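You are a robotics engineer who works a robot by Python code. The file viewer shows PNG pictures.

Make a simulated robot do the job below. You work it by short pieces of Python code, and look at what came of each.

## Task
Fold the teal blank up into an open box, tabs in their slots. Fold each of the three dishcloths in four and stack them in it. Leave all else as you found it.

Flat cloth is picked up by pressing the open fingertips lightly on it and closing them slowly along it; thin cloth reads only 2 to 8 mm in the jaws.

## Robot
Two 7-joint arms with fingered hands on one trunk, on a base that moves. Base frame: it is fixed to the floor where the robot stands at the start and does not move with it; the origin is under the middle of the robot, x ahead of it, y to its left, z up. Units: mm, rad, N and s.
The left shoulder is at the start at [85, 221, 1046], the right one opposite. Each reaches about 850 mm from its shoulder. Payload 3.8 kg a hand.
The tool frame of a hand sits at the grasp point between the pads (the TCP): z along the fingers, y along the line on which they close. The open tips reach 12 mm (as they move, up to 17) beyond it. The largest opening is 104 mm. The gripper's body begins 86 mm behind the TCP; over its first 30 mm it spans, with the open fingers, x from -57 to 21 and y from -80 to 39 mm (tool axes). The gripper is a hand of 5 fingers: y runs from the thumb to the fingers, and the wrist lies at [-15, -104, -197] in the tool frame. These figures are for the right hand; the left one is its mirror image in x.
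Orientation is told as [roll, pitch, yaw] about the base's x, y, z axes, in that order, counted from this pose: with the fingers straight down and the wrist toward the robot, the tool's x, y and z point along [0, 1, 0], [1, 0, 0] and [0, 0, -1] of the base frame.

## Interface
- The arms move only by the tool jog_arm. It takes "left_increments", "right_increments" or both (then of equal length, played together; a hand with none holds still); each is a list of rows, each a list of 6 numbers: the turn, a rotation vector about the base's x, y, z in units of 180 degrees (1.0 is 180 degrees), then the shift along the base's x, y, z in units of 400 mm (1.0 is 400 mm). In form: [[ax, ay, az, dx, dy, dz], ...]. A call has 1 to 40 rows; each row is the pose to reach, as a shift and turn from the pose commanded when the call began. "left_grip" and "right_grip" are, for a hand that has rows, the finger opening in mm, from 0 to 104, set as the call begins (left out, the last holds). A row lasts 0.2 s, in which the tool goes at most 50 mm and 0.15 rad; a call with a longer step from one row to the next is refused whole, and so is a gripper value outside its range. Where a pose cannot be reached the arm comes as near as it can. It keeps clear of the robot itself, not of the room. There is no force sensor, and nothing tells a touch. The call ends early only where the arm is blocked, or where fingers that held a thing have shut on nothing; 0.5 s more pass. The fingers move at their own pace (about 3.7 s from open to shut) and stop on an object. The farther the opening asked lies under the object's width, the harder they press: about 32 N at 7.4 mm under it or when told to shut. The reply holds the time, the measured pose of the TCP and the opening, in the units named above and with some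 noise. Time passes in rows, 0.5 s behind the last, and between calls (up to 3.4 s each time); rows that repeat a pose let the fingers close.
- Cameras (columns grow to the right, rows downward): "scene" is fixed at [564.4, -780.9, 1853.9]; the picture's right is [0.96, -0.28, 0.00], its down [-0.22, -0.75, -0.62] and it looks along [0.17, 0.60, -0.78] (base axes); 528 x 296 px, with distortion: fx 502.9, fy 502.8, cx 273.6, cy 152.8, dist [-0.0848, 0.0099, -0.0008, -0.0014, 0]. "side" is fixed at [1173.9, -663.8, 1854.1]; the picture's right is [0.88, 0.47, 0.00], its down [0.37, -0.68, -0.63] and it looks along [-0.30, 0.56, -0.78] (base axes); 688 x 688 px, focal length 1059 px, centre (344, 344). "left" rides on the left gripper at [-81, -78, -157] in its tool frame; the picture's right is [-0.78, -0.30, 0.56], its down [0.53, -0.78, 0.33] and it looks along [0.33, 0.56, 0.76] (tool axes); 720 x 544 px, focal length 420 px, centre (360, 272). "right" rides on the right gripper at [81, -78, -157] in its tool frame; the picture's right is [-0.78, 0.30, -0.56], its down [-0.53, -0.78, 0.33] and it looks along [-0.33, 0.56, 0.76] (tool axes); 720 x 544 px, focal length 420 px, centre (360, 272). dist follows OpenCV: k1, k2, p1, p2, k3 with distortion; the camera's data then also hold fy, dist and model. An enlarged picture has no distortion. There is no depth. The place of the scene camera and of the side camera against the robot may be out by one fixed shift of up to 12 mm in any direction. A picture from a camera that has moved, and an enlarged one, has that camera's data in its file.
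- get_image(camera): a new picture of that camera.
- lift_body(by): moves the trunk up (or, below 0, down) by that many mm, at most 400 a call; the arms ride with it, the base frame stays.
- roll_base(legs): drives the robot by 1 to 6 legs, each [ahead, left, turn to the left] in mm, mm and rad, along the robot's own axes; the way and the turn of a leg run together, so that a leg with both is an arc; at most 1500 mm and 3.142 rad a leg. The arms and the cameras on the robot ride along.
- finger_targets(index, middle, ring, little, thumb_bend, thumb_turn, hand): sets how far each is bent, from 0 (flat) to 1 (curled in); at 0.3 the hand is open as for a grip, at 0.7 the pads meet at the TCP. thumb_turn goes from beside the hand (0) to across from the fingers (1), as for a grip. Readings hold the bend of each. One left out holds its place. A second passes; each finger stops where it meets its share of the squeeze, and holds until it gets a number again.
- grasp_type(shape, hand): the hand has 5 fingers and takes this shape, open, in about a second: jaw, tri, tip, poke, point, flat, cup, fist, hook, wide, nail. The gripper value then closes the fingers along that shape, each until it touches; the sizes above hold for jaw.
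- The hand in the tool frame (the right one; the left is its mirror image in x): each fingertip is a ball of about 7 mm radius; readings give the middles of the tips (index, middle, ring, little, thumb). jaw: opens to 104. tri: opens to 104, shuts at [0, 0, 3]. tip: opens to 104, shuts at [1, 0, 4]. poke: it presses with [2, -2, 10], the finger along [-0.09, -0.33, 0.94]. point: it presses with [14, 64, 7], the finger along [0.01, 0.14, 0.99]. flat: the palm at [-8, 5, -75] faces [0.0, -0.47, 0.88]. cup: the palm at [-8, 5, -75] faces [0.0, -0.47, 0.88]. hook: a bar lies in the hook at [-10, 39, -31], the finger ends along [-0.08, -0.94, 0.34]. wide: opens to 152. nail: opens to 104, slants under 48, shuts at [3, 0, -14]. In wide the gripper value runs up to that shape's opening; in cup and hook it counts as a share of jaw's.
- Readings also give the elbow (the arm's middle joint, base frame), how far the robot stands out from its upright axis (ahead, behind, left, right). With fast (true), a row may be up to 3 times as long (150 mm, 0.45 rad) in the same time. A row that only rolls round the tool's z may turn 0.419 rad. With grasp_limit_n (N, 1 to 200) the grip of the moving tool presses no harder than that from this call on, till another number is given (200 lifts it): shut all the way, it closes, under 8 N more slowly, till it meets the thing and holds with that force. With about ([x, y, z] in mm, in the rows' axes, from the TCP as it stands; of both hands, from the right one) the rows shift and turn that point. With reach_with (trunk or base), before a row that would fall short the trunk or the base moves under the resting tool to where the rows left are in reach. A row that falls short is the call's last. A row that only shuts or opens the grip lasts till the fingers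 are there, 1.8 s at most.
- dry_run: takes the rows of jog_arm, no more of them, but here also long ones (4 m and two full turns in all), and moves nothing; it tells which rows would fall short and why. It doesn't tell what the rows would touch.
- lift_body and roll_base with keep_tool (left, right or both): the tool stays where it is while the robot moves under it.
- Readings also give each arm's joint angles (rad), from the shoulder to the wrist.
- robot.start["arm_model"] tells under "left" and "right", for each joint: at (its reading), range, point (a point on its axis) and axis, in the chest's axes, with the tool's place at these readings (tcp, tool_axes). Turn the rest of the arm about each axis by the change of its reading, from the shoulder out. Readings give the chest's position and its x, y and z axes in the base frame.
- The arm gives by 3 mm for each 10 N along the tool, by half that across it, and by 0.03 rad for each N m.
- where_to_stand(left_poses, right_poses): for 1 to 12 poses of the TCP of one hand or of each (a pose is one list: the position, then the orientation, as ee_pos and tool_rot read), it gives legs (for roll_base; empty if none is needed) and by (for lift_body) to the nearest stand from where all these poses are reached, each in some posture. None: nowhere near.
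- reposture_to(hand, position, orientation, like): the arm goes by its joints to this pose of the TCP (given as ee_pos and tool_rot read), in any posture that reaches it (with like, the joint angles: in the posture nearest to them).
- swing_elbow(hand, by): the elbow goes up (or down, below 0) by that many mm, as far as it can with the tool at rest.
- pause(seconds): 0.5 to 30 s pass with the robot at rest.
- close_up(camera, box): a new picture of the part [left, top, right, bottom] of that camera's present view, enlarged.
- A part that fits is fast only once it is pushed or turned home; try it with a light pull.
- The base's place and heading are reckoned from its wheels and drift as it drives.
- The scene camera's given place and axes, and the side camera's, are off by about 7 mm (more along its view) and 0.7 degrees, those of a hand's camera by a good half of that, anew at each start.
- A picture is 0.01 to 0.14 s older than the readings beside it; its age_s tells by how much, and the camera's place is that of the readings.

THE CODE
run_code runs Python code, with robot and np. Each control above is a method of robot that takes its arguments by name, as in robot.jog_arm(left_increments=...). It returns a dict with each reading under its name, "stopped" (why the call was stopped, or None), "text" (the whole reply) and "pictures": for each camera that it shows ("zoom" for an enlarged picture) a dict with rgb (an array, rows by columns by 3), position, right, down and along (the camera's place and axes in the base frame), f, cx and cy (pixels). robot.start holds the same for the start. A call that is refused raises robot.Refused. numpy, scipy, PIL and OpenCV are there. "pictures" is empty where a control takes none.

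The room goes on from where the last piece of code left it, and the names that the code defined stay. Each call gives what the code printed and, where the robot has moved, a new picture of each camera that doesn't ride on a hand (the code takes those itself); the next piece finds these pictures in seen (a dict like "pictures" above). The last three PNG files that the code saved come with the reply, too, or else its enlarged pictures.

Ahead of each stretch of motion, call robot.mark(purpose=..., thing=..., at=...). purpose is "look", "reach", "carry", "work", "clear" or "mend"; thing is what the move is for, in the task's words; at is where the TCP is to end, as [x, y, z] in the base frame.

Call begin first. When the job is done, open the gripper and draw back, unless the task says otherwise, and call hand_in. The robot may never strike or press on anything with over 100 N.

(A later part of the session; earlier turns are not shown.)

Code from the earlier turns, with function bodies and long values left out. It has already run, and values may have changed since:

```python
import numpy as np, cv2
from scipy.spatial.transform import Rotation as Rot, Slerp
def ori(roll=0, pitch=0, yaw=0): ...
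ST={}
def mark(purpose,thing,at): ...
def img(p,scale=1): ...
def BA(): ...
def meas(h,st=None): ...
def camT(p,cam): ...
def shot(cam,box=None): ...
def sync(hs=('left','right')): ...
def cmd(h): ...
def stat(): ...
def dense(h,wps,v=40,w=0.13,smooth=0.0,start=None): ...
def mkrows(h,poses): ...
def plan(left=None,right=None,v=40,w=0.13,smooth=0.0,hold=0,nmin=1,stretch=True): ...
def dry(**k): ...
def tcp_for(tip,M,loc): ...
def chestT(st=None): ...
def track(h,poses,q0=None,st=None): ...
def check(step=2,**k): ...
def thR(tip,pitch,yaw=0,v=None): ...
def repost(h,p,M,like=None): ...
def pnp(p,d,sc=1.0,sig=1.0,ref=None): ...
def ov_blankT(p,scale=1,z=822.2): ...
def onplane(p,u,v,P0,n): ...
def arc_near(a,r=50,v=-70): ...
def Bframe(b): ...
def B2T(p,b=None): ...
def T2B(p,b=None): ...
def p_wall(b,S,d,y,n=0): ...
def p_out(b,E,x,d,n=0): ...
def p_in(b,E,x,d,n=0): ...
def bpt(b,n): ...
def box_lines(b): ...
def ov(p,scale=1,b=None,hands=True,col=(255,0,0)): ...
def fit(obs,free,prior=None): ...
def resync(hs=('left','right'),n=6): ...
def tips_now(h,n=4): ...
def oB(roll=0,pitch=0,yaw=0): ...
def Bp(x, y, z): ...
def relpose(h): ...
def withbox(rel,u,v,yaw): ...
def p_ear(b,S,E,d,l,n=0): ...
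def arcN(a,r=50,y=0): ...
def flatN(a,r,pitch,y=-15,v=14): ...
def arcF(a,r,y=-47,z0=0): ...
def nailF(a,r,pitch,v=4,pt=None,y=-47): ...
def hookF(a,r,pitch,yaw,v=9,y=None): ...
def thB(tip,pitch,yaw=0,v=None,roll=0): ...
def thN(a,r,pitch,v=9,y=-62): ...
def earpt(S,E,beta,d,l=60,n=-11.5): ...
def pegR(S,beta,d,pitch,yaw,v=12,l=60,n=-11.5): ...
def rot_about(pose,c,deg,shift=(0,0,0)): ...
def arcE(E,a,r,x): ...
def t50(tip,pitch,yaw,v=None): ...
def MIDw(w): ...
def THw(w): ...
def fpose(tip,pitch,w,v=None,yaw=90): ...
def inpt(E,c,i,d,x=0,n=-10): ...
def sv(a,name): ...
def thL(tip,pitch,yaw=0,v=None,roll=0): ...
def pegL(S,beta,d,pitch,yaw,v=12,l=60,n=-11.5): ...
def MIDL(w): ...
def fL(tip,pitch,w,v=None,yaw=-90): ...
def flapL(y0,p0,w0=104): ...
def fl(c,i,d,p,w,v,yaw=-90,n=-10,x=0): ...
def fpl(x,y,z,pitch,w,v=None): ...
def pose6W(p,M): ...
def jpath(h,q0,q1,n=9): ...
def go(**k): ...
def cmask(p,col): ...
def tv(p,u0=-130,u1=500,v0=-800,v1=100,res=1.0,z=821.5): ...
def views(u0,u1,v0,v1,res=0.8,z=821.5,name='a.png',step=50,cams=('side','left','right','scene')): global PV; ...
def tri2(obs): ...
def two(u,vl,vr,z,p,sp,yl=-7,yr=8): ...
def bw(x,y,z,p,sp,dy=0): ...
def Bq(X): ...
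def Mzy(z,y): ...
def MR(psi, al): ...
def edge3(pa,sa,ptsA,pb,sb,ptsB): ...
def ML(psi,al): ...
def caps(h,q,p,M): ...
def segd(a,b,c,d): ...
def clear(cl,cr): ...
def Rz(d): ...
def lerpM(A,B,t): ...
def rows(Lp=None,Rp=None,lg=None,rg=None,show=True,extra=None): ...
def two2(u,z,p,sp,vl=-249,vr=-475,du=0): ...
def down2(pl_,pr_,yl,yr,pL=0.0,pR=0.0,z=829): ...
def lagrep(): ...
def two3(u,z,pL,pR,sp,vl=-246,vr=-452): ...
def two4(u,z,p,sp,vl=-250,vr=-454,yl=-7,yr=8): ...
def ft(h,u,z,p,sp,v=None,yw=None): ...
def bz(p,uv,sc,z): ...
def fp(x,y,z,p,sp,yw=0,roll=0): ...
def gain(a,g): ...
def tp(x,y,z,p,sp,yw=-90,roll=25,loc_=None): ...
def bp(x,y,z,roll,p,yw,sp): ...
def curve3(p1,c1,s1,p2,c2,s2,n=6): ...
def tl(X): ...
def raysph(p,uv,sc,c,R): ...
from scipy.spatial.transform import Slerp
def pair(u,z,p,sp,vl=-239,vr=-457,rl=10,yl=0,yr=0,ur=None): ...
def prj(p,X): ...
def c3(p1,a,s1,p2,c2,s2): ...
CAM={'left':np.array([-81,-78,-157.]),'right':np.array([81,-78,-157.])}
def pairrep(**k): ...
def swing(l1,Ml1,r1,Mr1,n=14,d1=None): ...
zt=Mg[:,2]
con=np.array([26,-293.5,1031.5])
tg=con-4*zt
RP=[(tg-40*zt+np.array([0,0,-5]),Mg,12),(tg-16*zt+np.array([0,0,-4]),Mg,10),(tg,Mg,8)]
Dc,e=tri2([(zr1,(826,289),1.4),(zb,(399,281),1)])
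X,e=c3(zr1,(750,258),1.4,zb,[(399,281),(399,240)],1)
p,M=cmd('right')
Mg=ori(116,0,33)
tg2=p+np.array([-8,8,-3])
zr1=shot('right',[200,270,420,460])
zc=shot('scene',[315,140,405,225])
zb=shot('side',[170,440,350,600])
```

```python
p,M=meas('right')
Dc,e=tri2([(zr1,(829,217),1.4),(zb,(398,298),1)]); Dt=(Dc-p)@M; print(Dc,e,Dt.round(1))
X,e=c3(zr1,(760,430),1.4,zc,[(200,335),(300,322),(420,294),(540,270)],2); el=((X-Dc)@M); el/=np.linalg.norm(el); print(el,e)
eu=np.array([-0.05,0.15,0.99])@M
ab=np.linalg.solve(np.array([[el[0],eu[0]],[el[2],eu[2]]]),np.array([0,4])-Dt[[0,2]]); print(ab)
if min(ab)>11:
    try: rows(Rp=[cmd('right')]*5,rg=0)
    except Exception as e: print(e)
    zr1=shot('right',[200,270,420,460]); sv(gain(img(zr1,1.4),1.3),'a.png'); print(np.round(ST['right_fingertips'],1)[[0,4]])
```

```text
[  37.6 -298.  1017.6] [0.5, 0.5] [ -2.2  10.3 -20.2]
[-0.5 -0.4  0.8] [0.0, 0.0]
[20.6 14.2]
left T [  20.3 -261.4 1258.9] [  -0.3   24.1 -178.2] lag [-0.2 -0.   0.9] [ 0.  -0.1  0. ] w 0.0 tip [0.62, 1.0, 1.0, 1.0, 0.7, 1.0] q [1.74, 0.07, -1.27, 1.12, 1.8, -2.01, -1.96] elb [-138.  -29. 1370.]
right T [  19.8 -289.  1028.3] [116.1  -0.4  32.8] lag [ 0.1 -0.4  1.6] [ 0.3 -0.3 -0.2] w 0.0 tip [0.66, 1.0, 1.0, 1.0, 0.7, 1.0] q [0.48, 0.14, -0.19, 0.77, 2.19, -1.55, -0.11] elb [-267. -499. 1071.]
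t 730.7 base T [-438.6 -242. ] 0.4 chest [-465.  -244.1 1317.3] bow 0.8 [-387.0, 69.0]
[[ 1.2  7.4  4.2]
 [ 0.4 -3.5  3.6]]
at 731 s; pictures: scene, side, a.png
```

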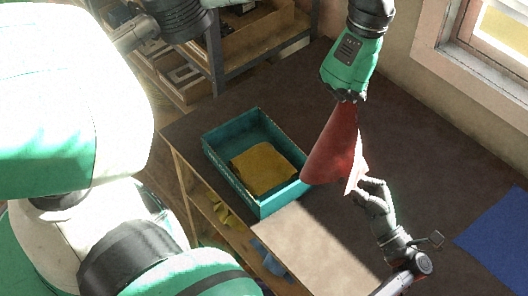

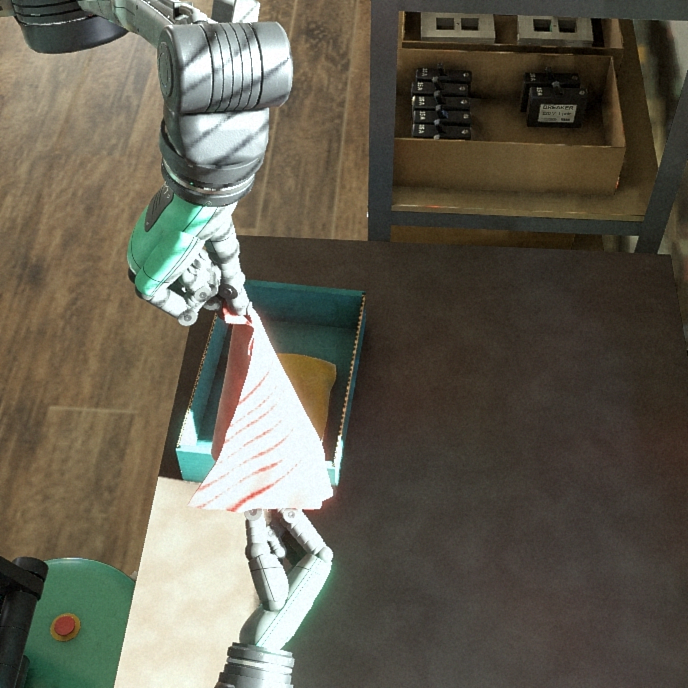

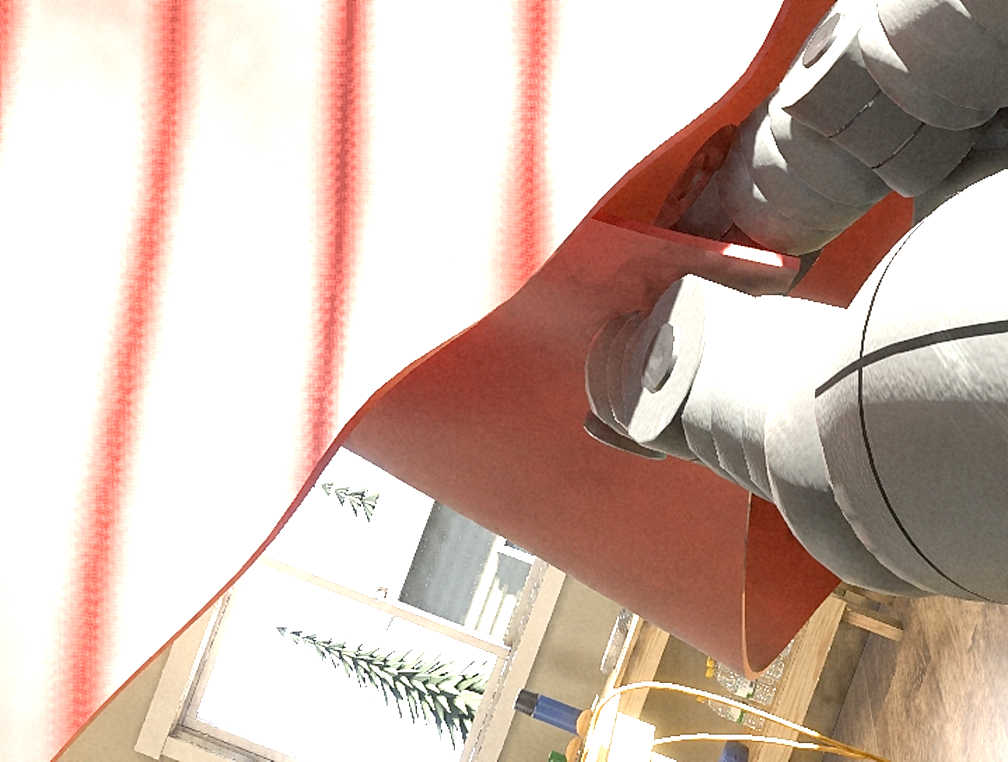

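```python
def swing2(l1,Ml1,r1,Mr1,n=16,dmid=200,bulge=0):
    (l0,Ml0),(r0,Mr0)=cmd('left'),cmd('right'); l1=np.array(l1,float); r1=np.array(r1,float)
    a0=r0-l0; a1=r1-l1; d0=np.linalg.norm(a0); d1=np.linalg.norm(a1); u0=a0/d0; u1=a1/d1
    ax=np.cross(u0,u1); ang=np.arctan2(np.linalg.norm(ax),u0@u1); ax/=np.linalg.norm(ax)
    SL=Slerp([0,1],Rot.from_matrix([Ml0,Ml1])); SR=Slerp([0,1],Rot.from_matrix([Mr0,Mr1])); L=[];R_=[]
    for i in range(1,n+1):
        s=i/n; t=0.55*s+0.45*(3*s*s-2*s**3); c=(l0+r0)/2*(1-t)+(l1+r1)/2*t
        a=Rot.from_rotvec(ax*ang*t).apply(u0)+np.array([bulge*np.sin(np.pi*t)/200,0,0]); a/=np.linalg.norm(a)
        a*=np.interp(s,[0,0.2,0.7,1],[d0,dmid,dmid,d1])
        L.append((c-a/2,SL(t).as_matrix())); R_.append((c+a/2,SR(t).as_matrix()))
    return L,R_
SLp,SRp=swing2([-5,-242,1175],ori(30,22,-180),[-5,-452,1175],ori(22,-10,0),n=17,dmid=207,bulge=-50)
def trk(SLp,SRp,step=2):
  for h,ps in (('left',SLp),('right',SRp)):
    o=track(h,ps); print(h)
    for i in sorted(set(list(range(0,len(o),step))+[len(o)-1])): print(' ',i,ps[i][0].round(),np.round(o[i][0],2).tolist(),'err',round(o[i][1],1),'elb',o[i][2].round(),'d',round(o[i][3]))
    print('max rot step',max(np.linalg.norm(Rot.from_matrix(ps[i+1][1]@ps[i][1].T).as_rotvec()) for i in range(len(ps)-1)))
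trk(SLp,SRp)
```

```text
left
  0 [  23. -258. 1255.] [1.79, 0.1, -1.38, 1.12, 1.89, -1.94, -2.0] err 0.0 elb [-144.  -13. 1384.] d 556
  2 [  28. -253. 1246.] [1.86, 0.16, -1.51, 1.16, 2.02, -1.84, -2.07] err 0.0 elb [-149.    4. 1398.] d 552
  4 [  32. -246. 1241.] [1.88, 0.22, -1.57, 1.19, 2.08, -1.77, -2.14] err 0.0 elb [-151.   20. 1402.] d 547
  6 [  34. -239. 1233.] [1.86, 0.28, -1.57, 1.24, 2.1, -1.72, -2.2] err 0.0 elb [-153.   37. 1396.] d 539
  8 [  32. -235. 1223.] [1.83, 0.34, -1.55, 1.3, 2.11, -1.67, -2.25] err 0.0 elb [-154.   56. 1385.] d 529
  10 [  25. -233. 1210.] [1.78, 0.41, -1.54, 1.38, 2.12, -1.62, -2.29] err 0.0 elb [-157.   74. 1374.] d 516
  12 [  15. -234. 1197.] [1.74, 0.47, -1.52, 1.46, 2.12, -1.57, -2.32] err 0.0 elb [-160.   90. 1361.] d 502
  14 [   4. -238. 1185.] [1.7, 0.51, -1.51, 1.53, 2.13, -1.51, -2.35] err 0.0 elb [-164.  102. 1350.] d 489
  16 [  -5. -242. 1175.] [1.67, 0.54, -1.51, 1.57, 2.13, -1.47, -2.37] err 0.0 elb [-166.  109. 1342.] d 480
max rot step 0.03910203885452552
right
  0 [  16. -297. 1033.] [0.41, 0.19, -0.19, 0.92, 2.17, -1.49, -0.06] err 0.0 elb [-289. -507. 1062.] d 582
  2 [   6. -317. 1047.] [0.29, 0.3, -0.17, 1.22, 2.1, -1.37, 0.02] err 0.0 elb [-322. -540. 1055.] d 543
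  4 [  -5. -341. 1061.] [0.19, 0.43, -0.12, 1.48, 2.0, -1.26, 0.11] err 0.0 elb [-351. -578. 1059.] d 498
  6 [ -14. -367. 1077.] [0.1, 0.58, -0.06, 1.72, 1.87, -1.16, 0.21] err 0.0 elb [-376. -616. 1074.] d 450
  8 [ -19. -392. 1097.] [0.03, 0.72, 0.02, 1.93, 1.71, -1.08, 0.33] err 0.0 elb [-393. -651. 1097.] d 403
  10 [ -19. -414. 1119.] [-0.01, 0.84, 0.09, 2.09, 1.52, -1.05, 0.48] err 0.0 elb [-400. -678. 1124.] d 363
  12 [ -15. -432. 1140.] [0.0, 0.94, 0.13, 2.21, 1.33, -1.08, 0.63] err 0.0 elb [-397. -697. 1148.] d 333
  14 [ -10. -445. 1160.] [0.07, 1.02, 0.11, 2.29, 1.17, -1.14, 0.74] err 0.0 elb [-387. -709. 1169.] d 312
  16 [  -5. -452. 1175.] [0.16, 1.08, 0.05, 2.34, 1.05, -1.2, 0.82] err 0.0 elb [-376. -717. 1186.] d 299
max rot step 0.12745709569059374
at 731 s; pictures: none, as the robot has not moved
```

```python
mark('carry','red dishcloth',[-5,-452,1175])
rows(Lp=SLp,Rp=SRp)
za=shot('left'); zr=shot('right'); zc=shot('scene',[270,90,470,296])
sv(gain(np.hstack([img(za,1.2),img(zr,1.2)]),1.0),'a.png'); sv(gain(img(zc,2),1.1),'c.png')
```

```text
left T [  -6.1 -242.5 1176. ] [  30.3   21.9 -179.9] lag [-1.1 -0.5  1. ] [-0.3  0.1 -0. ] w 0.0 tip [0.62, 1.0, 1.0, 1.0, 0.7, 1.0] q [1.52, 0.52, -1.31, 1.59, 2.0, -1.57, -2.3] elb [-161.   99. 1307.]
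right T [  -5.3 -452.1 1176.2] [ 22.3 -10.2   0.1] lag [-0.3 -0.1  1.2] [ 0.3 -0.2  0.1] w 0.0 tip [0.64, 1.0, 1.0, 1.0, 0.7, 1.0] q [0.17, 1.22, 0.01, 2.33, 1.11, -1.08, 0.88] elb [-377. -739. 1223.]
t 734.7 base T [-438.6 -242. ] 0.4 chest [-465.  -243.8 1316.8] bow 0.8 [-387.0, 69.0]
at 735 s; pictures: scene, side, a.png, c.png
```

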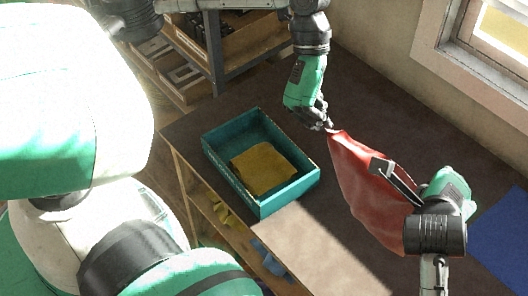

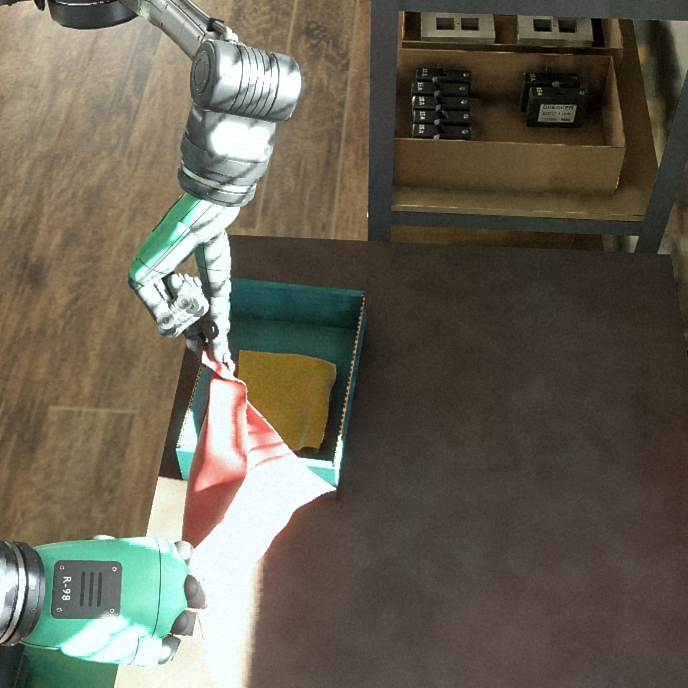

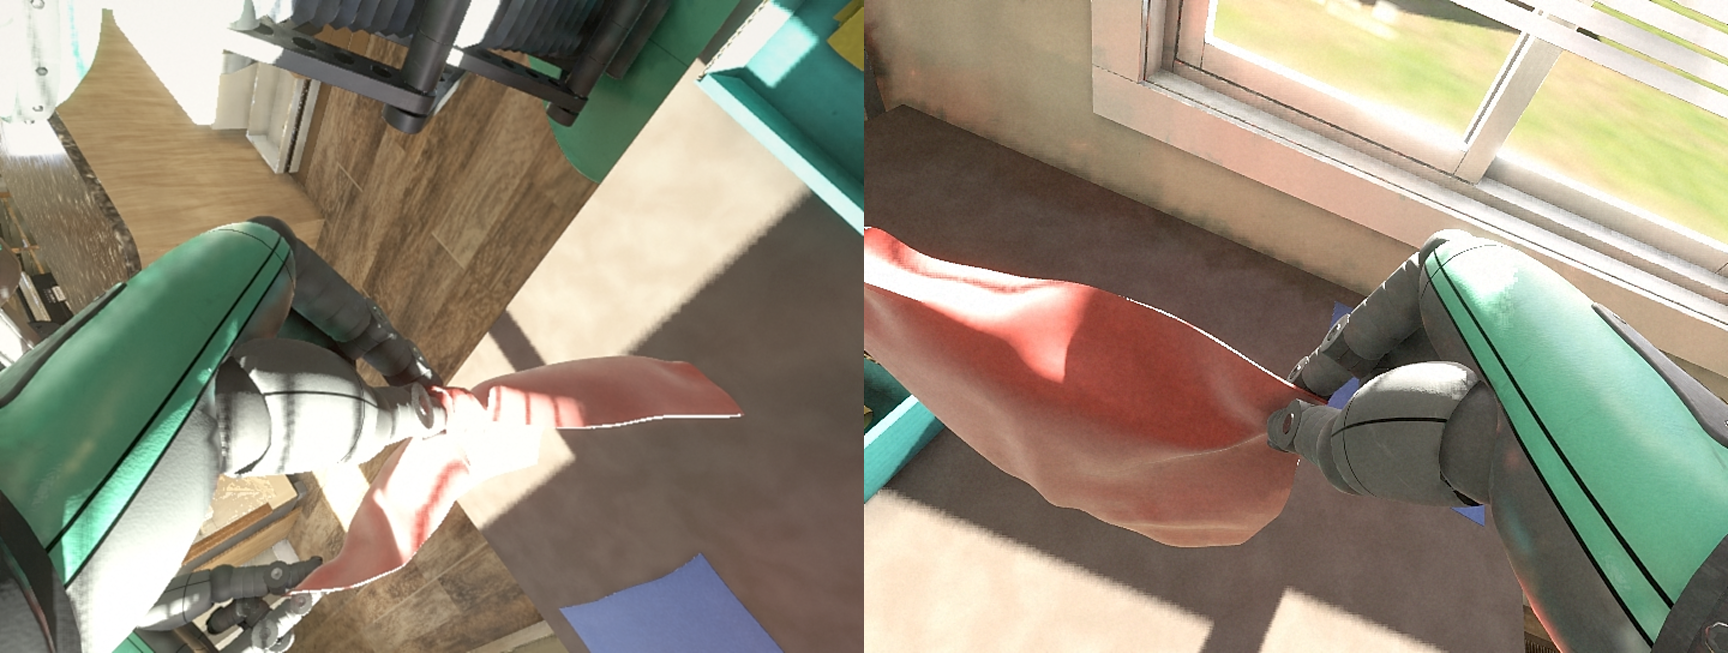

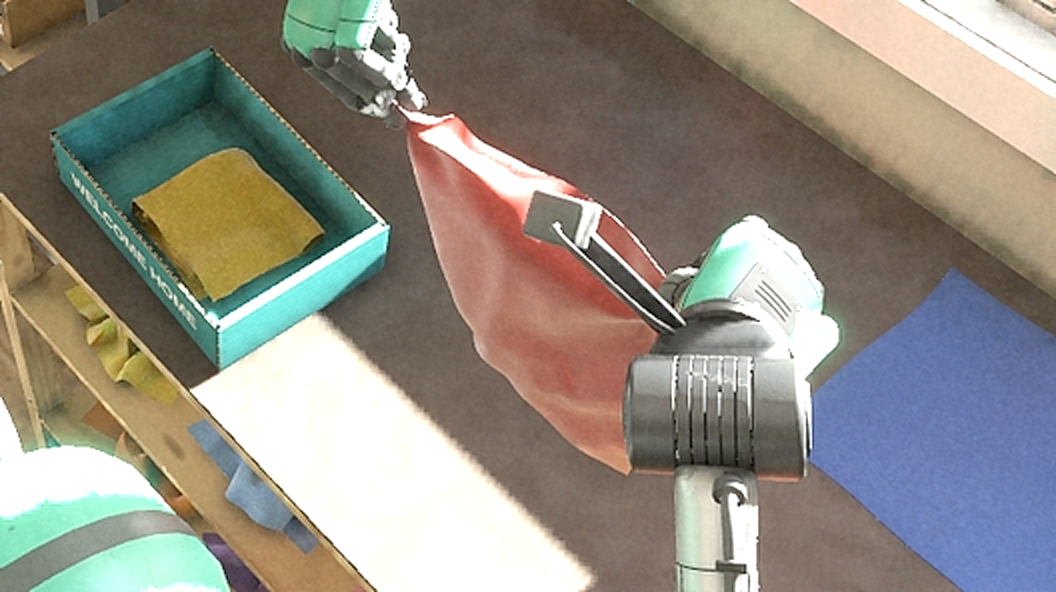

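```python
za=shot('left'); zr=shot('right'); zb=shot('side',[110,320,478,688]); zc=shot('scene',[300,100,450,270])
sv(gain(np.hstack([img(za,1.2),img(zr,1.2)]),0.9),'a.png'); sv(gain(img(zb),0.8),'b.png'); sv(gain(img(zc,2),1.1),'c.png')
```

```text
at 737 s; pictures: a.png, b.png, c.png
```

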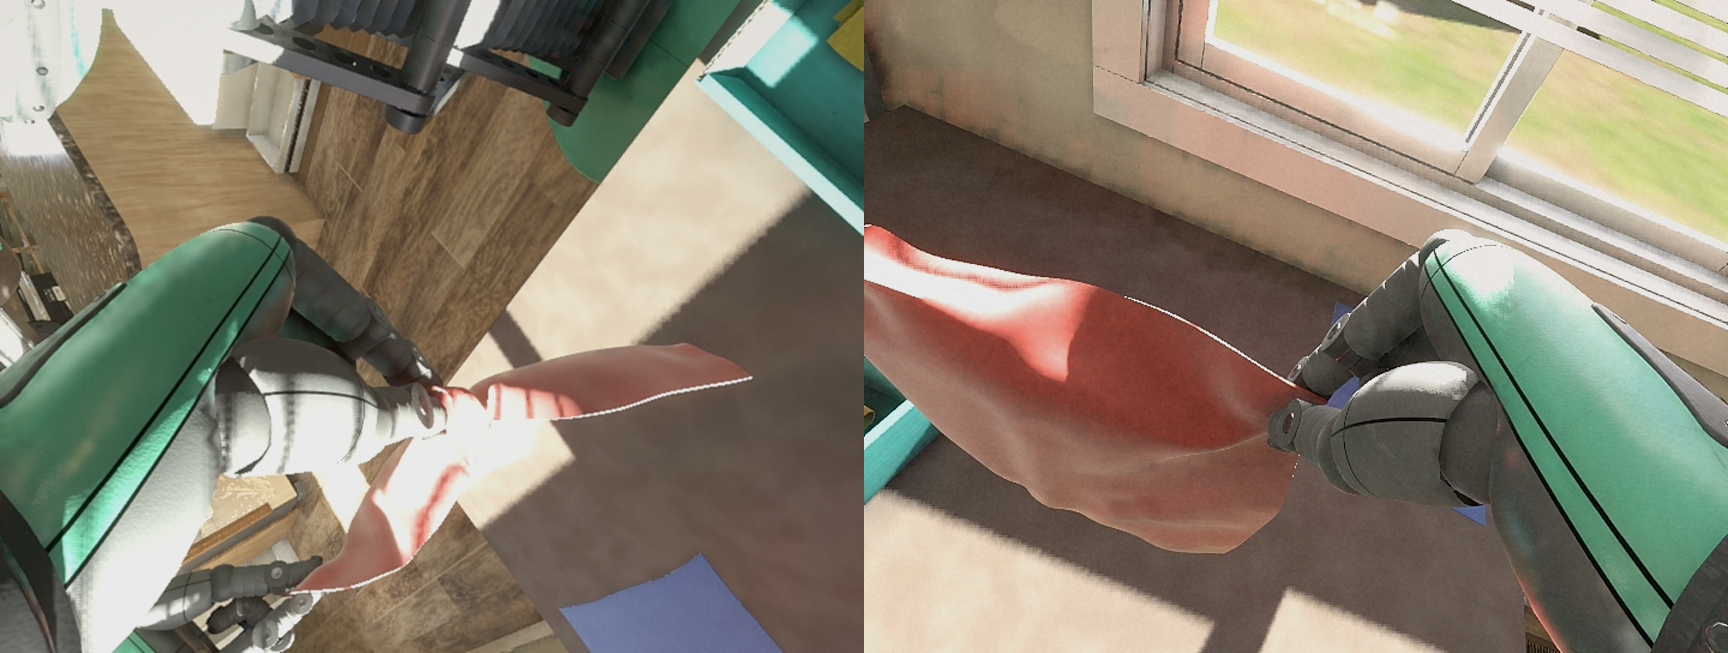

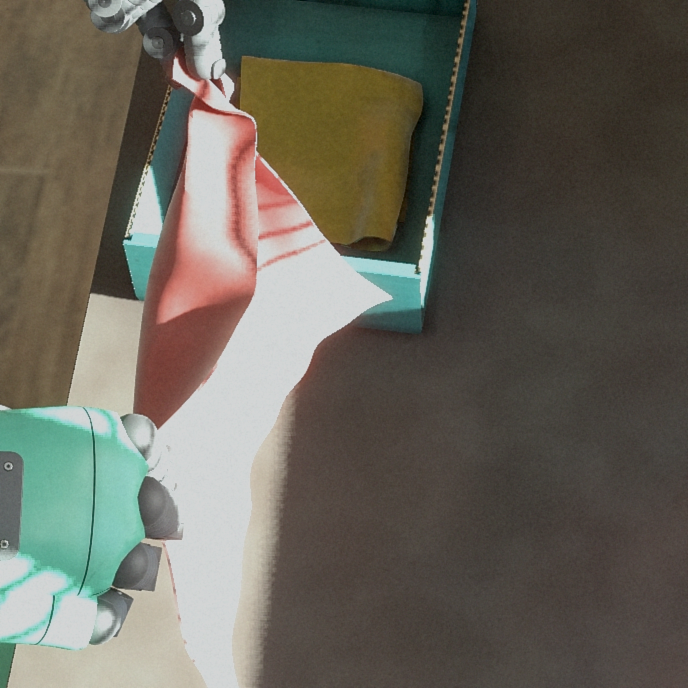

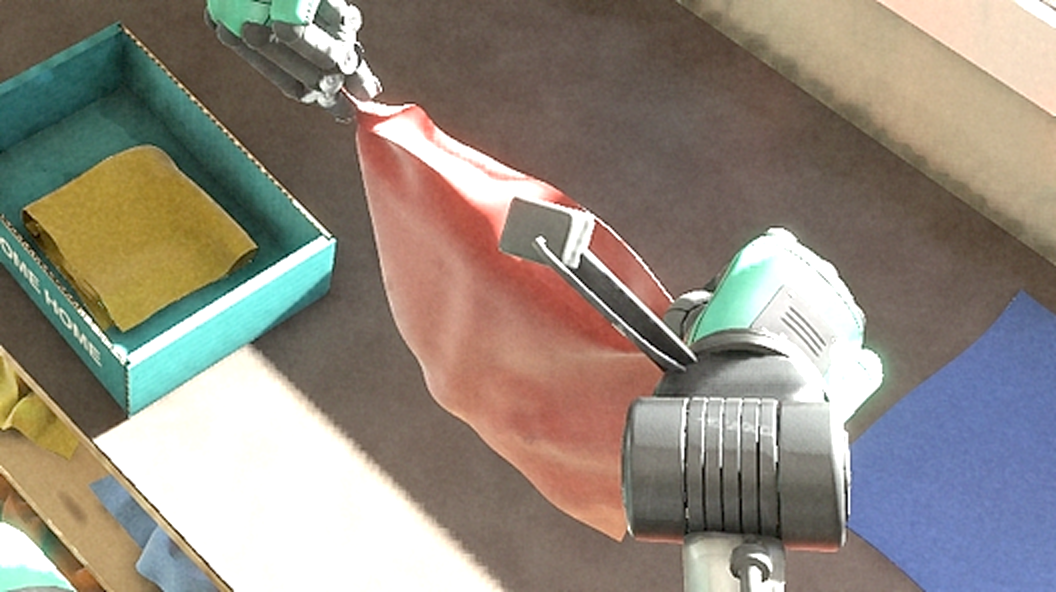

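```python
def pf(u,z,pl,pr,sp,vl=-239,vr=-463,rl=38,rr=20,ur=None,yl=0): return ([u,vl,z],ori(rl,pl,-180+yl),sp),([u if ur is None else ur,vr,z],ori(rr,pr,0),sp)
import copy
def trk_at(seq,dz,du):
    cp,cM=chestT()
    for h,k in (('left',0),('right',1)):
        ps=[(np.array(s[k][0],float)-np.array([du,0,dz]),s[k][1]) for s in seq]; print(h)
        for s,o in zip(seq,track(h,ps)): print('  ',s[k][0],np.round(o[0],2).tolist(),'err',round(o[1],1),'elb',(o[2]+[du,0,dz]).round(),'d',round(o[3]),'cam',(np.array(s[k][0])+s[k][1]@CAM[h]).round())
seq=[pf(60,1066,22,-5,14),pf(122,1066,22,0,14),pf(75,1015,20,0,14),pf(15,965,18,3,14),pf(-50,935,15,8,14),pf(-15,924,10,12,14),pf(25,891,5,18,14),pf(54,862,0,24,14),pf(69,846,0,28,14),pf(95,850,0,25,14)]
trk_at(seq,-110,22)
```

```text
left
   [60, -239, 1066] [1.48, 0.47, -1.27, 1.37, 2.03, -1.6, -2.54] err 0.0 elb [-137.   94. 1188.] d 518 cam [ 105.  -79. 1164.]
   [122, -239, 1066] [1.54, 0.28, -1.28, 0.95, 2.0, -1.69, -2.74] err 0.0 elb [-120.   39. 1201.] d 579 cam [ 167.  -79. 1164.]
   [75, -239, 1015] [1.42, 0.43, -1.31, 1.26, 2.0, -1.58, -2.64] err 0.0 elb [-134.   81. 1167.] d 537 cam [ 123.  -79. 1111.]
   [15, -239, 965] [1.3, 0.56, -1.34, 1.54, 1.97, -1.45, -2.55] err 0.0 elb [-155.  117. 1140.] d 488 cam [  66.  -79. 1059.]
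   [-50, -239, 935] [1.22, 0.67, -1.38, 1.77, 1.95, -1.36, -2.45] err 0.0 elb [-176.  143. 1124.] d 440 cam [   6.  -79. 1027.]
   [-15, -239, 924] [1.22, 0.56, -1.37, 1.52, 2.02, -1.46, -2.55] err 0.0 elb [-161.  115. 1118.] d 492 cam [  49.  -79. 1010.]
   [25, -239, 891] [1.21, 0.39, -1.38, 1.15, 2.06, -1.57, -2.7] err 0.0 elb [-145.   69. 1108.] d 553 cam [ 96. -79. 971.]
   [54, -239, 862] [1.21, 0.15, -1.37, 0.67, 2.05, -1.72, -2.89] err 0.1 elb [-134.    2. 1104.] d 605 cam [132. -79. 936.]
   [69, -239, 846] [1.15, -0.01, -1.03, 0.39, 1.67, -1.83, -3.0] err 3.3 elb [-137.  -44. 1098.] d 624 cam [147. -79. 920.]
   [95, -239, 850] [1.17, -0.03, -0.93, 0.36, 1.58, -1.83, -3.0] err 21.4 elb [-134.  -47. 1104.] d 647 cam [173. -79. 924.]
right
   [60, -463, 1066] [0.52, 1.05, -0.24, 2.12, 1.1, -1.29, 0.76] err 0.0 elb [-304. -708. 1088.] d 357 cam [ -33. -441. 1234.]
   [122, -463, 1066] [0.8, 0.85, -0.41, 1.8, 1.06, -1.41, 0.64] err 0.0 elb [-240. -668. 1082.] d 432 cam [  44. -441. 1241.]
   [75, -463, 1015] [0.52, 0.97, -0.32, 2.0, 1.05, -1.29, 0.71] err 0.0 elb [-295. -694. 1069.] d 385 cam [  -3. -441. 1190.]
   [15, -463, 965] [0.18, 1.09, -0.18, 2.18, 1.05, -1.18, 0.78] err 0.0 elb [-351. -715. 1074.] d 340 cam [ -54. -441. 1144.]
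   [-50, -463, 935] [-0.2, 1.08, 0.09, 2.33, 1.04, -1.2, 0.79] err 0.0 elb [-402. -717. 1068.] d 300 cam [-103. -441. 1119.]
   [-15, -463, 924] [0.1, 0.98, -0.14, 2.16, 1.04, -1.32, 0.73] err 0.0 elb [-360. -699. 1044.] d 346 cam [ -55. -441. 1112.]
   [25, -463, 891] [0.32, 0.84, -0.31, 1.9, 1.01, -1.4, 0.64] err 0.0 elb [-315. -669. 1022.] d 411 cam [   5. -441. 1082.]
   [54, -463, 862] [0.47, 0.72, -0.41, 1.65, 1.0, -1.46, 0.56] err 0.0 elb [-278. -642. 1015.] d 465 cam [  54. -441. 1054.]
   [69, -463, 846] [0.56, 0.66, -0.46, 1.48, 0.99, -1.49, 0.51] err 0.0 elb [-256. -625. 1016.] d 498 cam [  82. -441. 1037.]
   [95, -463, 850] [0.62, 0.62, -0.47, 1.41, 0.97, -1.45, 0.47] err 0.0 elb [-243. -617. 1019.] d 511 cam [  98. -441. 1042.]
at 737 s; pictures: none, as the robot has not moved
```

```python
seq=[pf(60,1120,24,-5,22,rl=36),pf(128,1064,28,-3,20,rl=38),pf(75,1010,30,-8,18,rl=38),pf(10,955,36,-16,18,rl=40),pf(-60,900,48,-28,18,rl=42),pf(-115,856,58,-42,16,rl=45),pf(-143,838,64,-50,12,rl=48)]
trk_at(seq,0,0)
LP=[s[0] for s in seq]; RP=[s[1] for s in seq]
P=plan(left=LP,right=RP,smooth=0.4); print(len(P['left']))
r=robot.dry_run(left_increments=mkrows('left',P['left']),right_increments=mkrows('right',P['right'])); print(r['text'][:900])
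print({k:v for k,v in ST.items() if 'stand' in k or 'out' in k})
```

```text
left
   [60, -239, 1120] [1.43, 0.44, -1.33, 1.3, 1.95, -1.53, -2.63] err 0.0 elb [-156.   84. 1281.] d 530 cam [  99.  -81. 1224.]
   [128, -239, 1064] [1.38, 0.25, -1.34, 0.88, 1.87, -1.5, -2.93] err 0.0 elb [-145.   30. 1263.] d 587 cam [ 162.  -79. 1166.]
   [75, -239, 1010] [1.24, 0.43, -1.37, 1.25, 1.79, -1.33, -2.81] err 0.0 elb [-168.   82. 1229.] d 537 cam [ 106.  -79. 1113.]
   [10, -239, 955] [1.1, 0.61, -1.43, 1.6, 1.63, -1.09, -2.73] err 0.0 elb [-203.  130. 1200.] d 475 cam [  33.  -76. 1056.]
   [-60, -239, 900] [0.91, 0.76, -1.52, 1.89, 1.2, -0.81, -2.58] err 0.0 elb [-249.  165. 1173.] d 412 cam [ -54.  -74. 1000.]
   [-115, -239, 856] [0.68, 0.82, -1.54, 1.98, 0.74, -0.64, -2.48] err 0.0 elb [-295.  178. 1143.] d 392 cam [-119.  -71.  951.]
   [-143, -239, 838] [0.54, 0.84, -1.53, 1.98, 0.5, -0.54, -2.46] err 0.0 elb [-322.  182. 1129.] d 391 cam [-149.  -68.  928.]
right
   [60, -463, 1120] [0.45, 0.99, -0.3, 2.03, 1.0, -1.18, 0.71] err 0.0 elb [-328. -696. 1175.] d 378 cam [ -33. -441. 1288.]
   [128, -463, 1064] [0.6, 0.79, -0.45, 1.69, 0.93, -1.12, 0.54] err 0.0 elb [-284. -655. 1152.] d 456 cam [  41. -441. 1235.]
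   [75, -463, 1010] [0.26, 0.89, -0.36, 1.91, 0.81, -0.89, 0.62] err 0.0 elb [-352. -679. 1138.] d 408 cam [ -27. -441. 1173.]
   [10, -463, 955] [-0.22, 0.85, -0.16, 2.07, 0.56, -0.61, 0.65] err 0.0 elb [-442. -676. 1119.] d 369 cam [-113. -441. 1102.]
   [-60, -463, 900] [-0.61, 0.64, -0.04, 2.06, 0.34, -0.17, 0.49] err 0.0 elb [-539. -632. 1108.] d 370 cam [-211. -441. 1018.]
   [-115, -463, 856] [-0.73, 0.5, -0.08, 1.85, 0.24, 0.37, 0.36] err 0.0 elb [-578. -598. 1108.] d 421 cam [-290. -441.  934.]
   [-143, -463, 838] [-0.73, 0.45, -0.11, 1.68, 0.19, 0.66, 0.32] err 0.0 elb [-583. -583. 1102.] d 458 cam [-327. -441.  891.]
30
every row is in reach
left fingertips at the last pose, as now bent (base frame): [[689.0, -303.0, 826.0], [637.0, -281.0, 860.0], [626.0, -293.0, 869.0], [618.0, -301.0, 876.0], [691.0, -302.0, 839.0]]
right fingertips at the last pose, as now bent (base frame): [[793.0, -493.0, 846.0], [760.0, -541.0, 874.0], [765.0, -559.0, 873.0], [770.0, -570.0, 872.0], [787.0, -498.0, 840.0]]
{"left joints allow a turn about the tool's z of": [1.047, -1.92], "right joints allow a turn about the tool's z of": [2.094, -3.665], 'stands out': [520.0, 360.0, 410.0, 570.0]}
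at 737 s; pictures: scene, side
```

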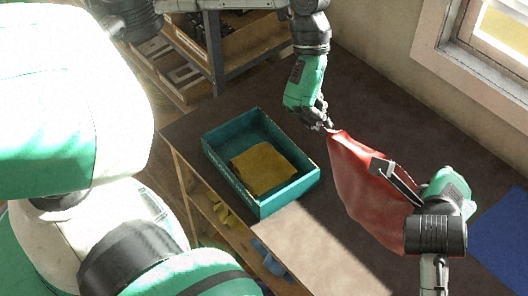

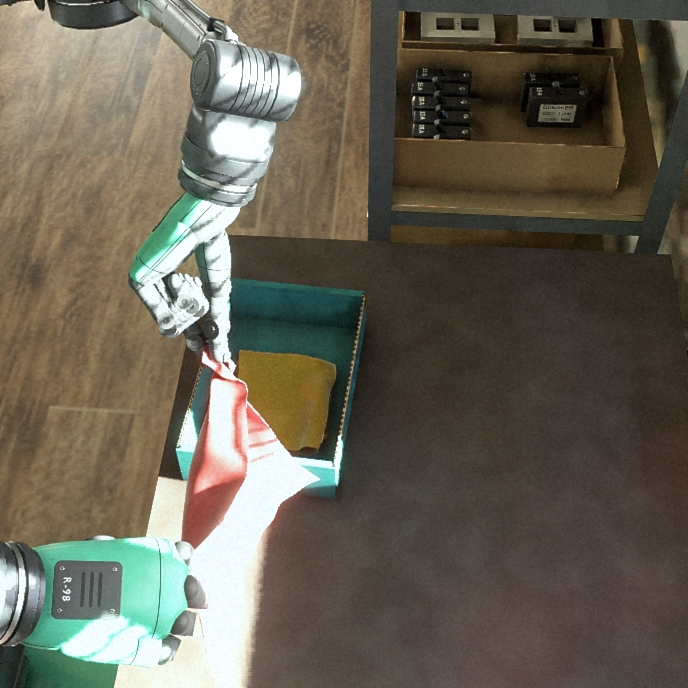

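```python
def handpts(h):
    s=1 if h=='right' else -1; pts=[]
    for z,xr,yr in [(5,(-8,8),(-15,15)),(-25,(-12,12),(-32,32)),(-45,(-55,20),(-48,52)),(-85,(-58,24),(-68,55)),(-129,(-58,24),(-85,25))]:
        pts+=[(s*x,y,z) for x in xr for y in yr]
    pts+=[(s*(81+a),-78+b,-157+c) for a in(-25,25) for b in(-25,25) for c in(-25,25)]
    pts+=[(s*(-15+a),-104+b,-197+c) for a in(-50,50) for b in(-45,45) for c in(-45,45)]
    return np.array(pts,float)
def clearance(h,ps):
    out=[]
    for p,M in ps:
        X=p+handpts(h)@M.T; Bx=np.array([T2B(x) for x in X])
        dbox=np.sqrt(np.maximum(np.abs(Bx[:,0])-92,0)**2+np.maximum(np.abs(Bx[:,1])-128,0)**2+np.maximum(X[:,2]-890,0)**2).min()
        dtab=np.sqrt(np.maximum(-124-X[:,0],0)**2+np.maximum(X[:,2]-820,0)**2)[4:].min()
        out.append((round(dbox),round(dtab),round(X[:,1].min())))
    return out
print(clearance('left',P['left'])[::2]); print(clearance('right',P['right'])[::3])
mark('carry','red dishcloth',[-143,-463,838])
go(left=LP[:4],right=RP[:4],smooth=0.4)
za=shot('left'); zr=shot('right'); zb=shot('side',[110,320,478,688]); zc=shot('scene',[260,130,460,296])
sv(gain(np.hstack([img(za,1.2),img(zr,1.2)]),0.9),'a.png'); sv(gain(img(zb),1),'b.png'); sv(gain(img(zc,2),1.1),'c.png')
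```

```text
[(268, 343, -265), (240, 313, -260), (214, 285, -257), (190, 259, -255), (166, 233, -255), (140, 207, -255), (116, 181, -255), (92, 155, -254), (69, 130, -253), (50, 103, -252), (30, 77, -251), (41, 51, -250), (43, 29, -248), (25, 21, -248), (30, 32, -248)]
[(389, 355, -604), (366, 317, -607), (343, 280, -607), (324, 242, -607), (309, 202, -607), (300, 165, -607), (296, 126, -607), (295, 87, -607), (296, 52, -607), (299, 42, -607)]
left T [   9.2 -239.8  955.8] [  40.5   35.6 -179.9] lag [-0.8 -0.8  0.8] [-0.4  0.4 -0.2] w 0.0 tip [0.61, 1.0, 1.0, 1.0, 0.7, 1.0] q [1.12, 0.62, -1.46, 1.61, 1.65, -1.07, -2.73] elb [-199.  124. 1205.]
right T [   9.9 -463.2  956.5] [ 20.2 -15.9   0.3] lag [-0.1 -0.2  1.5] [0.2 0.1 0.4] w 0.0 tip [0.64, 1.0, 1.0, 1.0, 0.7, 1.0] q [-0.16, 1.0, -0.26, 2.06, 0.51, -0.55, 0.83] elb [-421. -706. 1150.]
t 741.7 base T [-438.6 -242. ] 0.4 chest [-464.7 -244.3 1317.7] bow 0.8 [-387.0, 69.0]
at 742 s; pictures: scene, side, a.png, b.png, c.png
```

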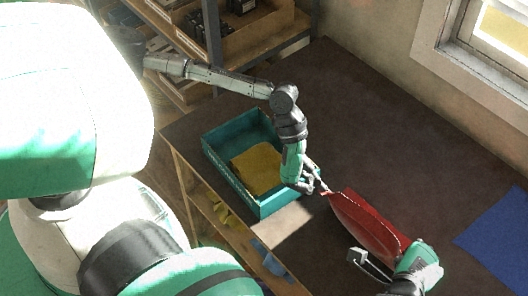

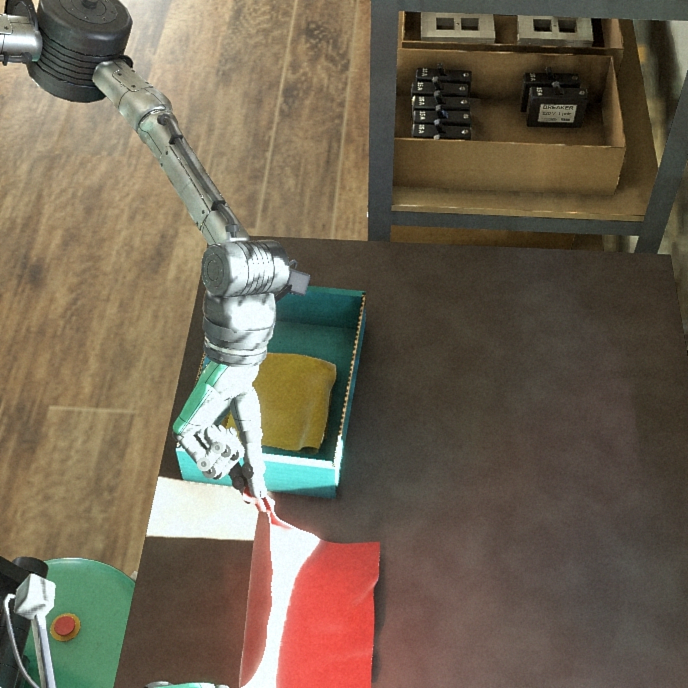

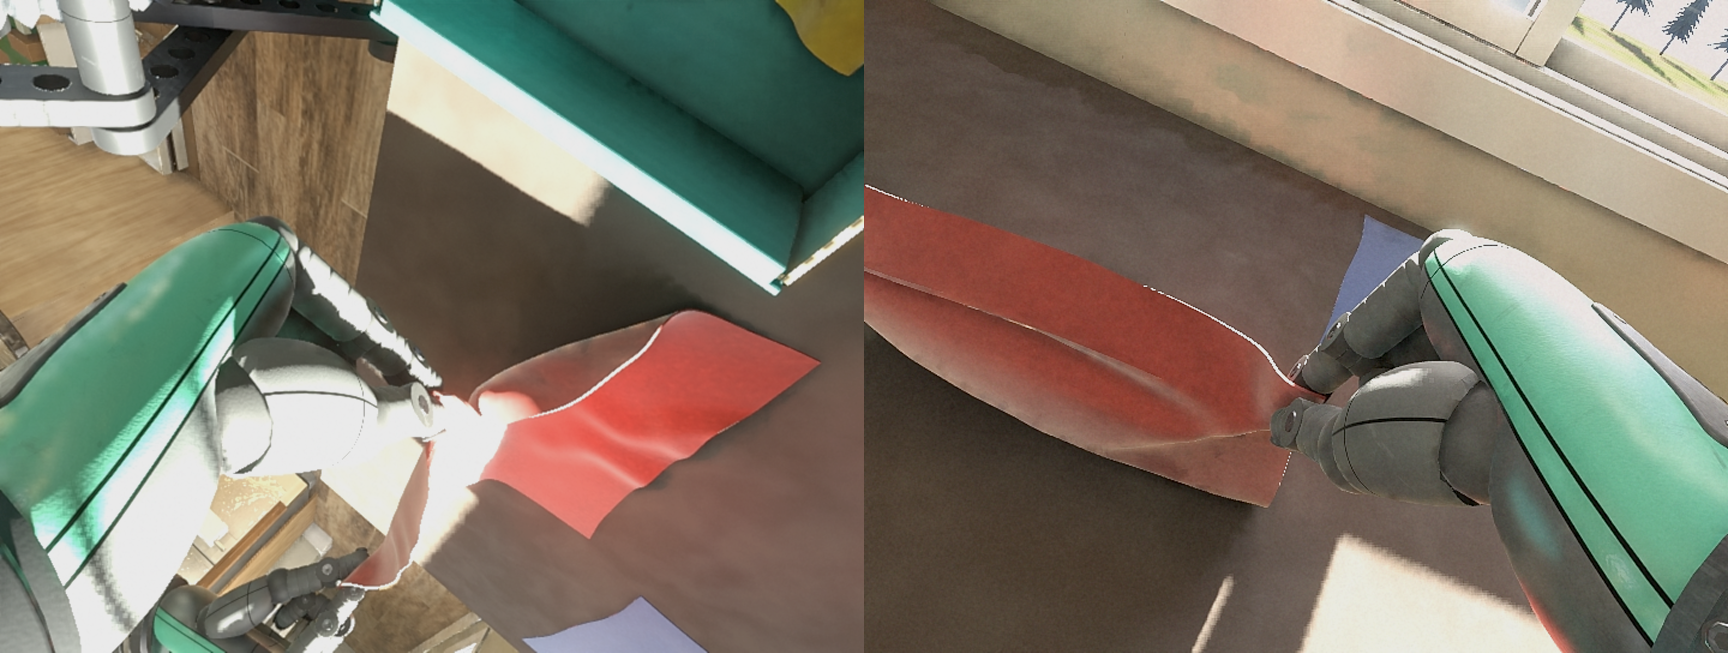

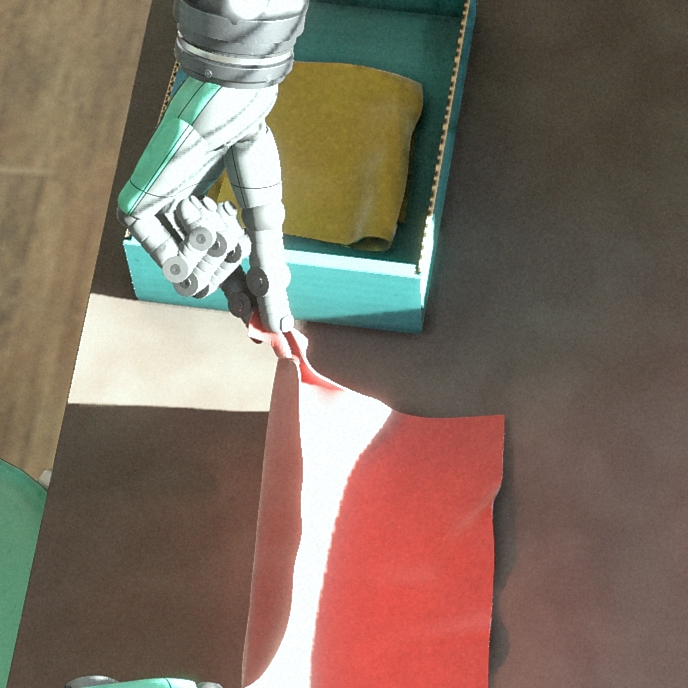

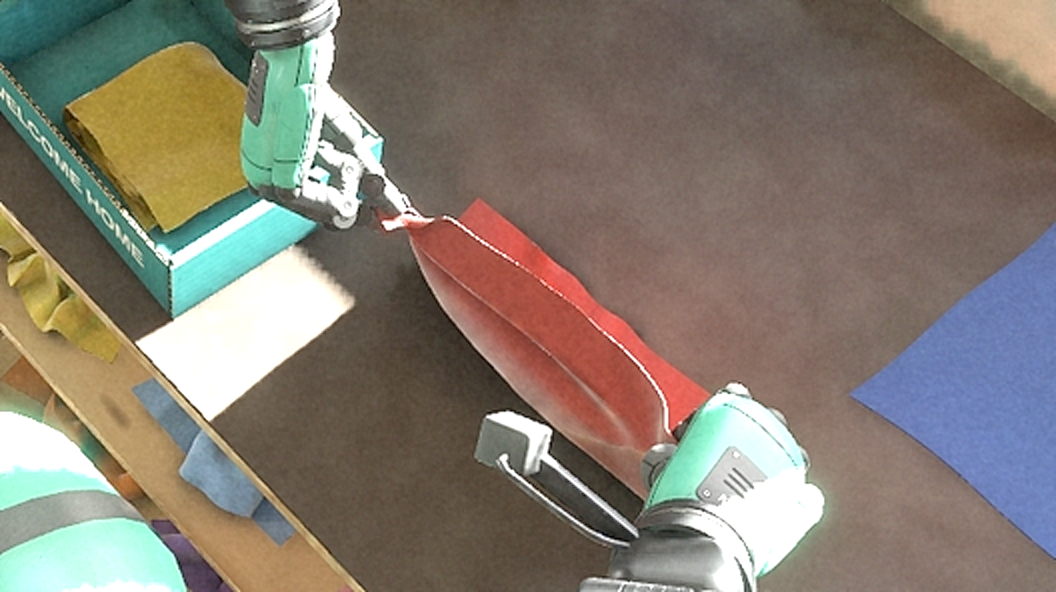

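```python
go(left=LP[4:],right=RP[4:],smooth=0.4)
za=shot('left'); zr=shot('right'); zb=shot('side',[60,420,328,688]); zc=shot('scene',[230,150,440,296])
sv(gain(np.hstack([img(za,1.2),img(zr,1.2)]),1),'a.png'); sv(gain(img(zb),1),'b.png'); sv(gain(img(zc,2),1.1),'c.png')
```

```text
left T [-144.4 -239.5  839.3] [  48.1   63.9 -179.8] lag [-1.4 -0.5  1.3] [-0.   0.1  0.1] w 0.0 tip [0.61, 1.0, 1.0, 1.0, 0.7, 1.0] q [0.61, 0.84, -1.62, 1.98, 0.45, -0.53, -2.35] elb [-307.  175. 1137.]
right T [-143.7 -462.8  839.1] [ 19.6 -50.3   0.6] lag [-0.7  0.2  1.1] [-0.3 -0.3  0.3] w 0.0 tip [0.64, 1.0, 1.0, 1.0, 0.7, 1.0] q [-0.74, 0.31, 0.01, 1.69, -0.11, 0.65, 0.53] elb [-591. -555. 1094.]
t 745.1 base T [-438.6 -242. ] 0.4 chest [-465.3 -244.  1317.6] bow 0.8 [-387.0, 69.0]
at 745 s; pictures: scene, side, a.png, b.png, c.png
```

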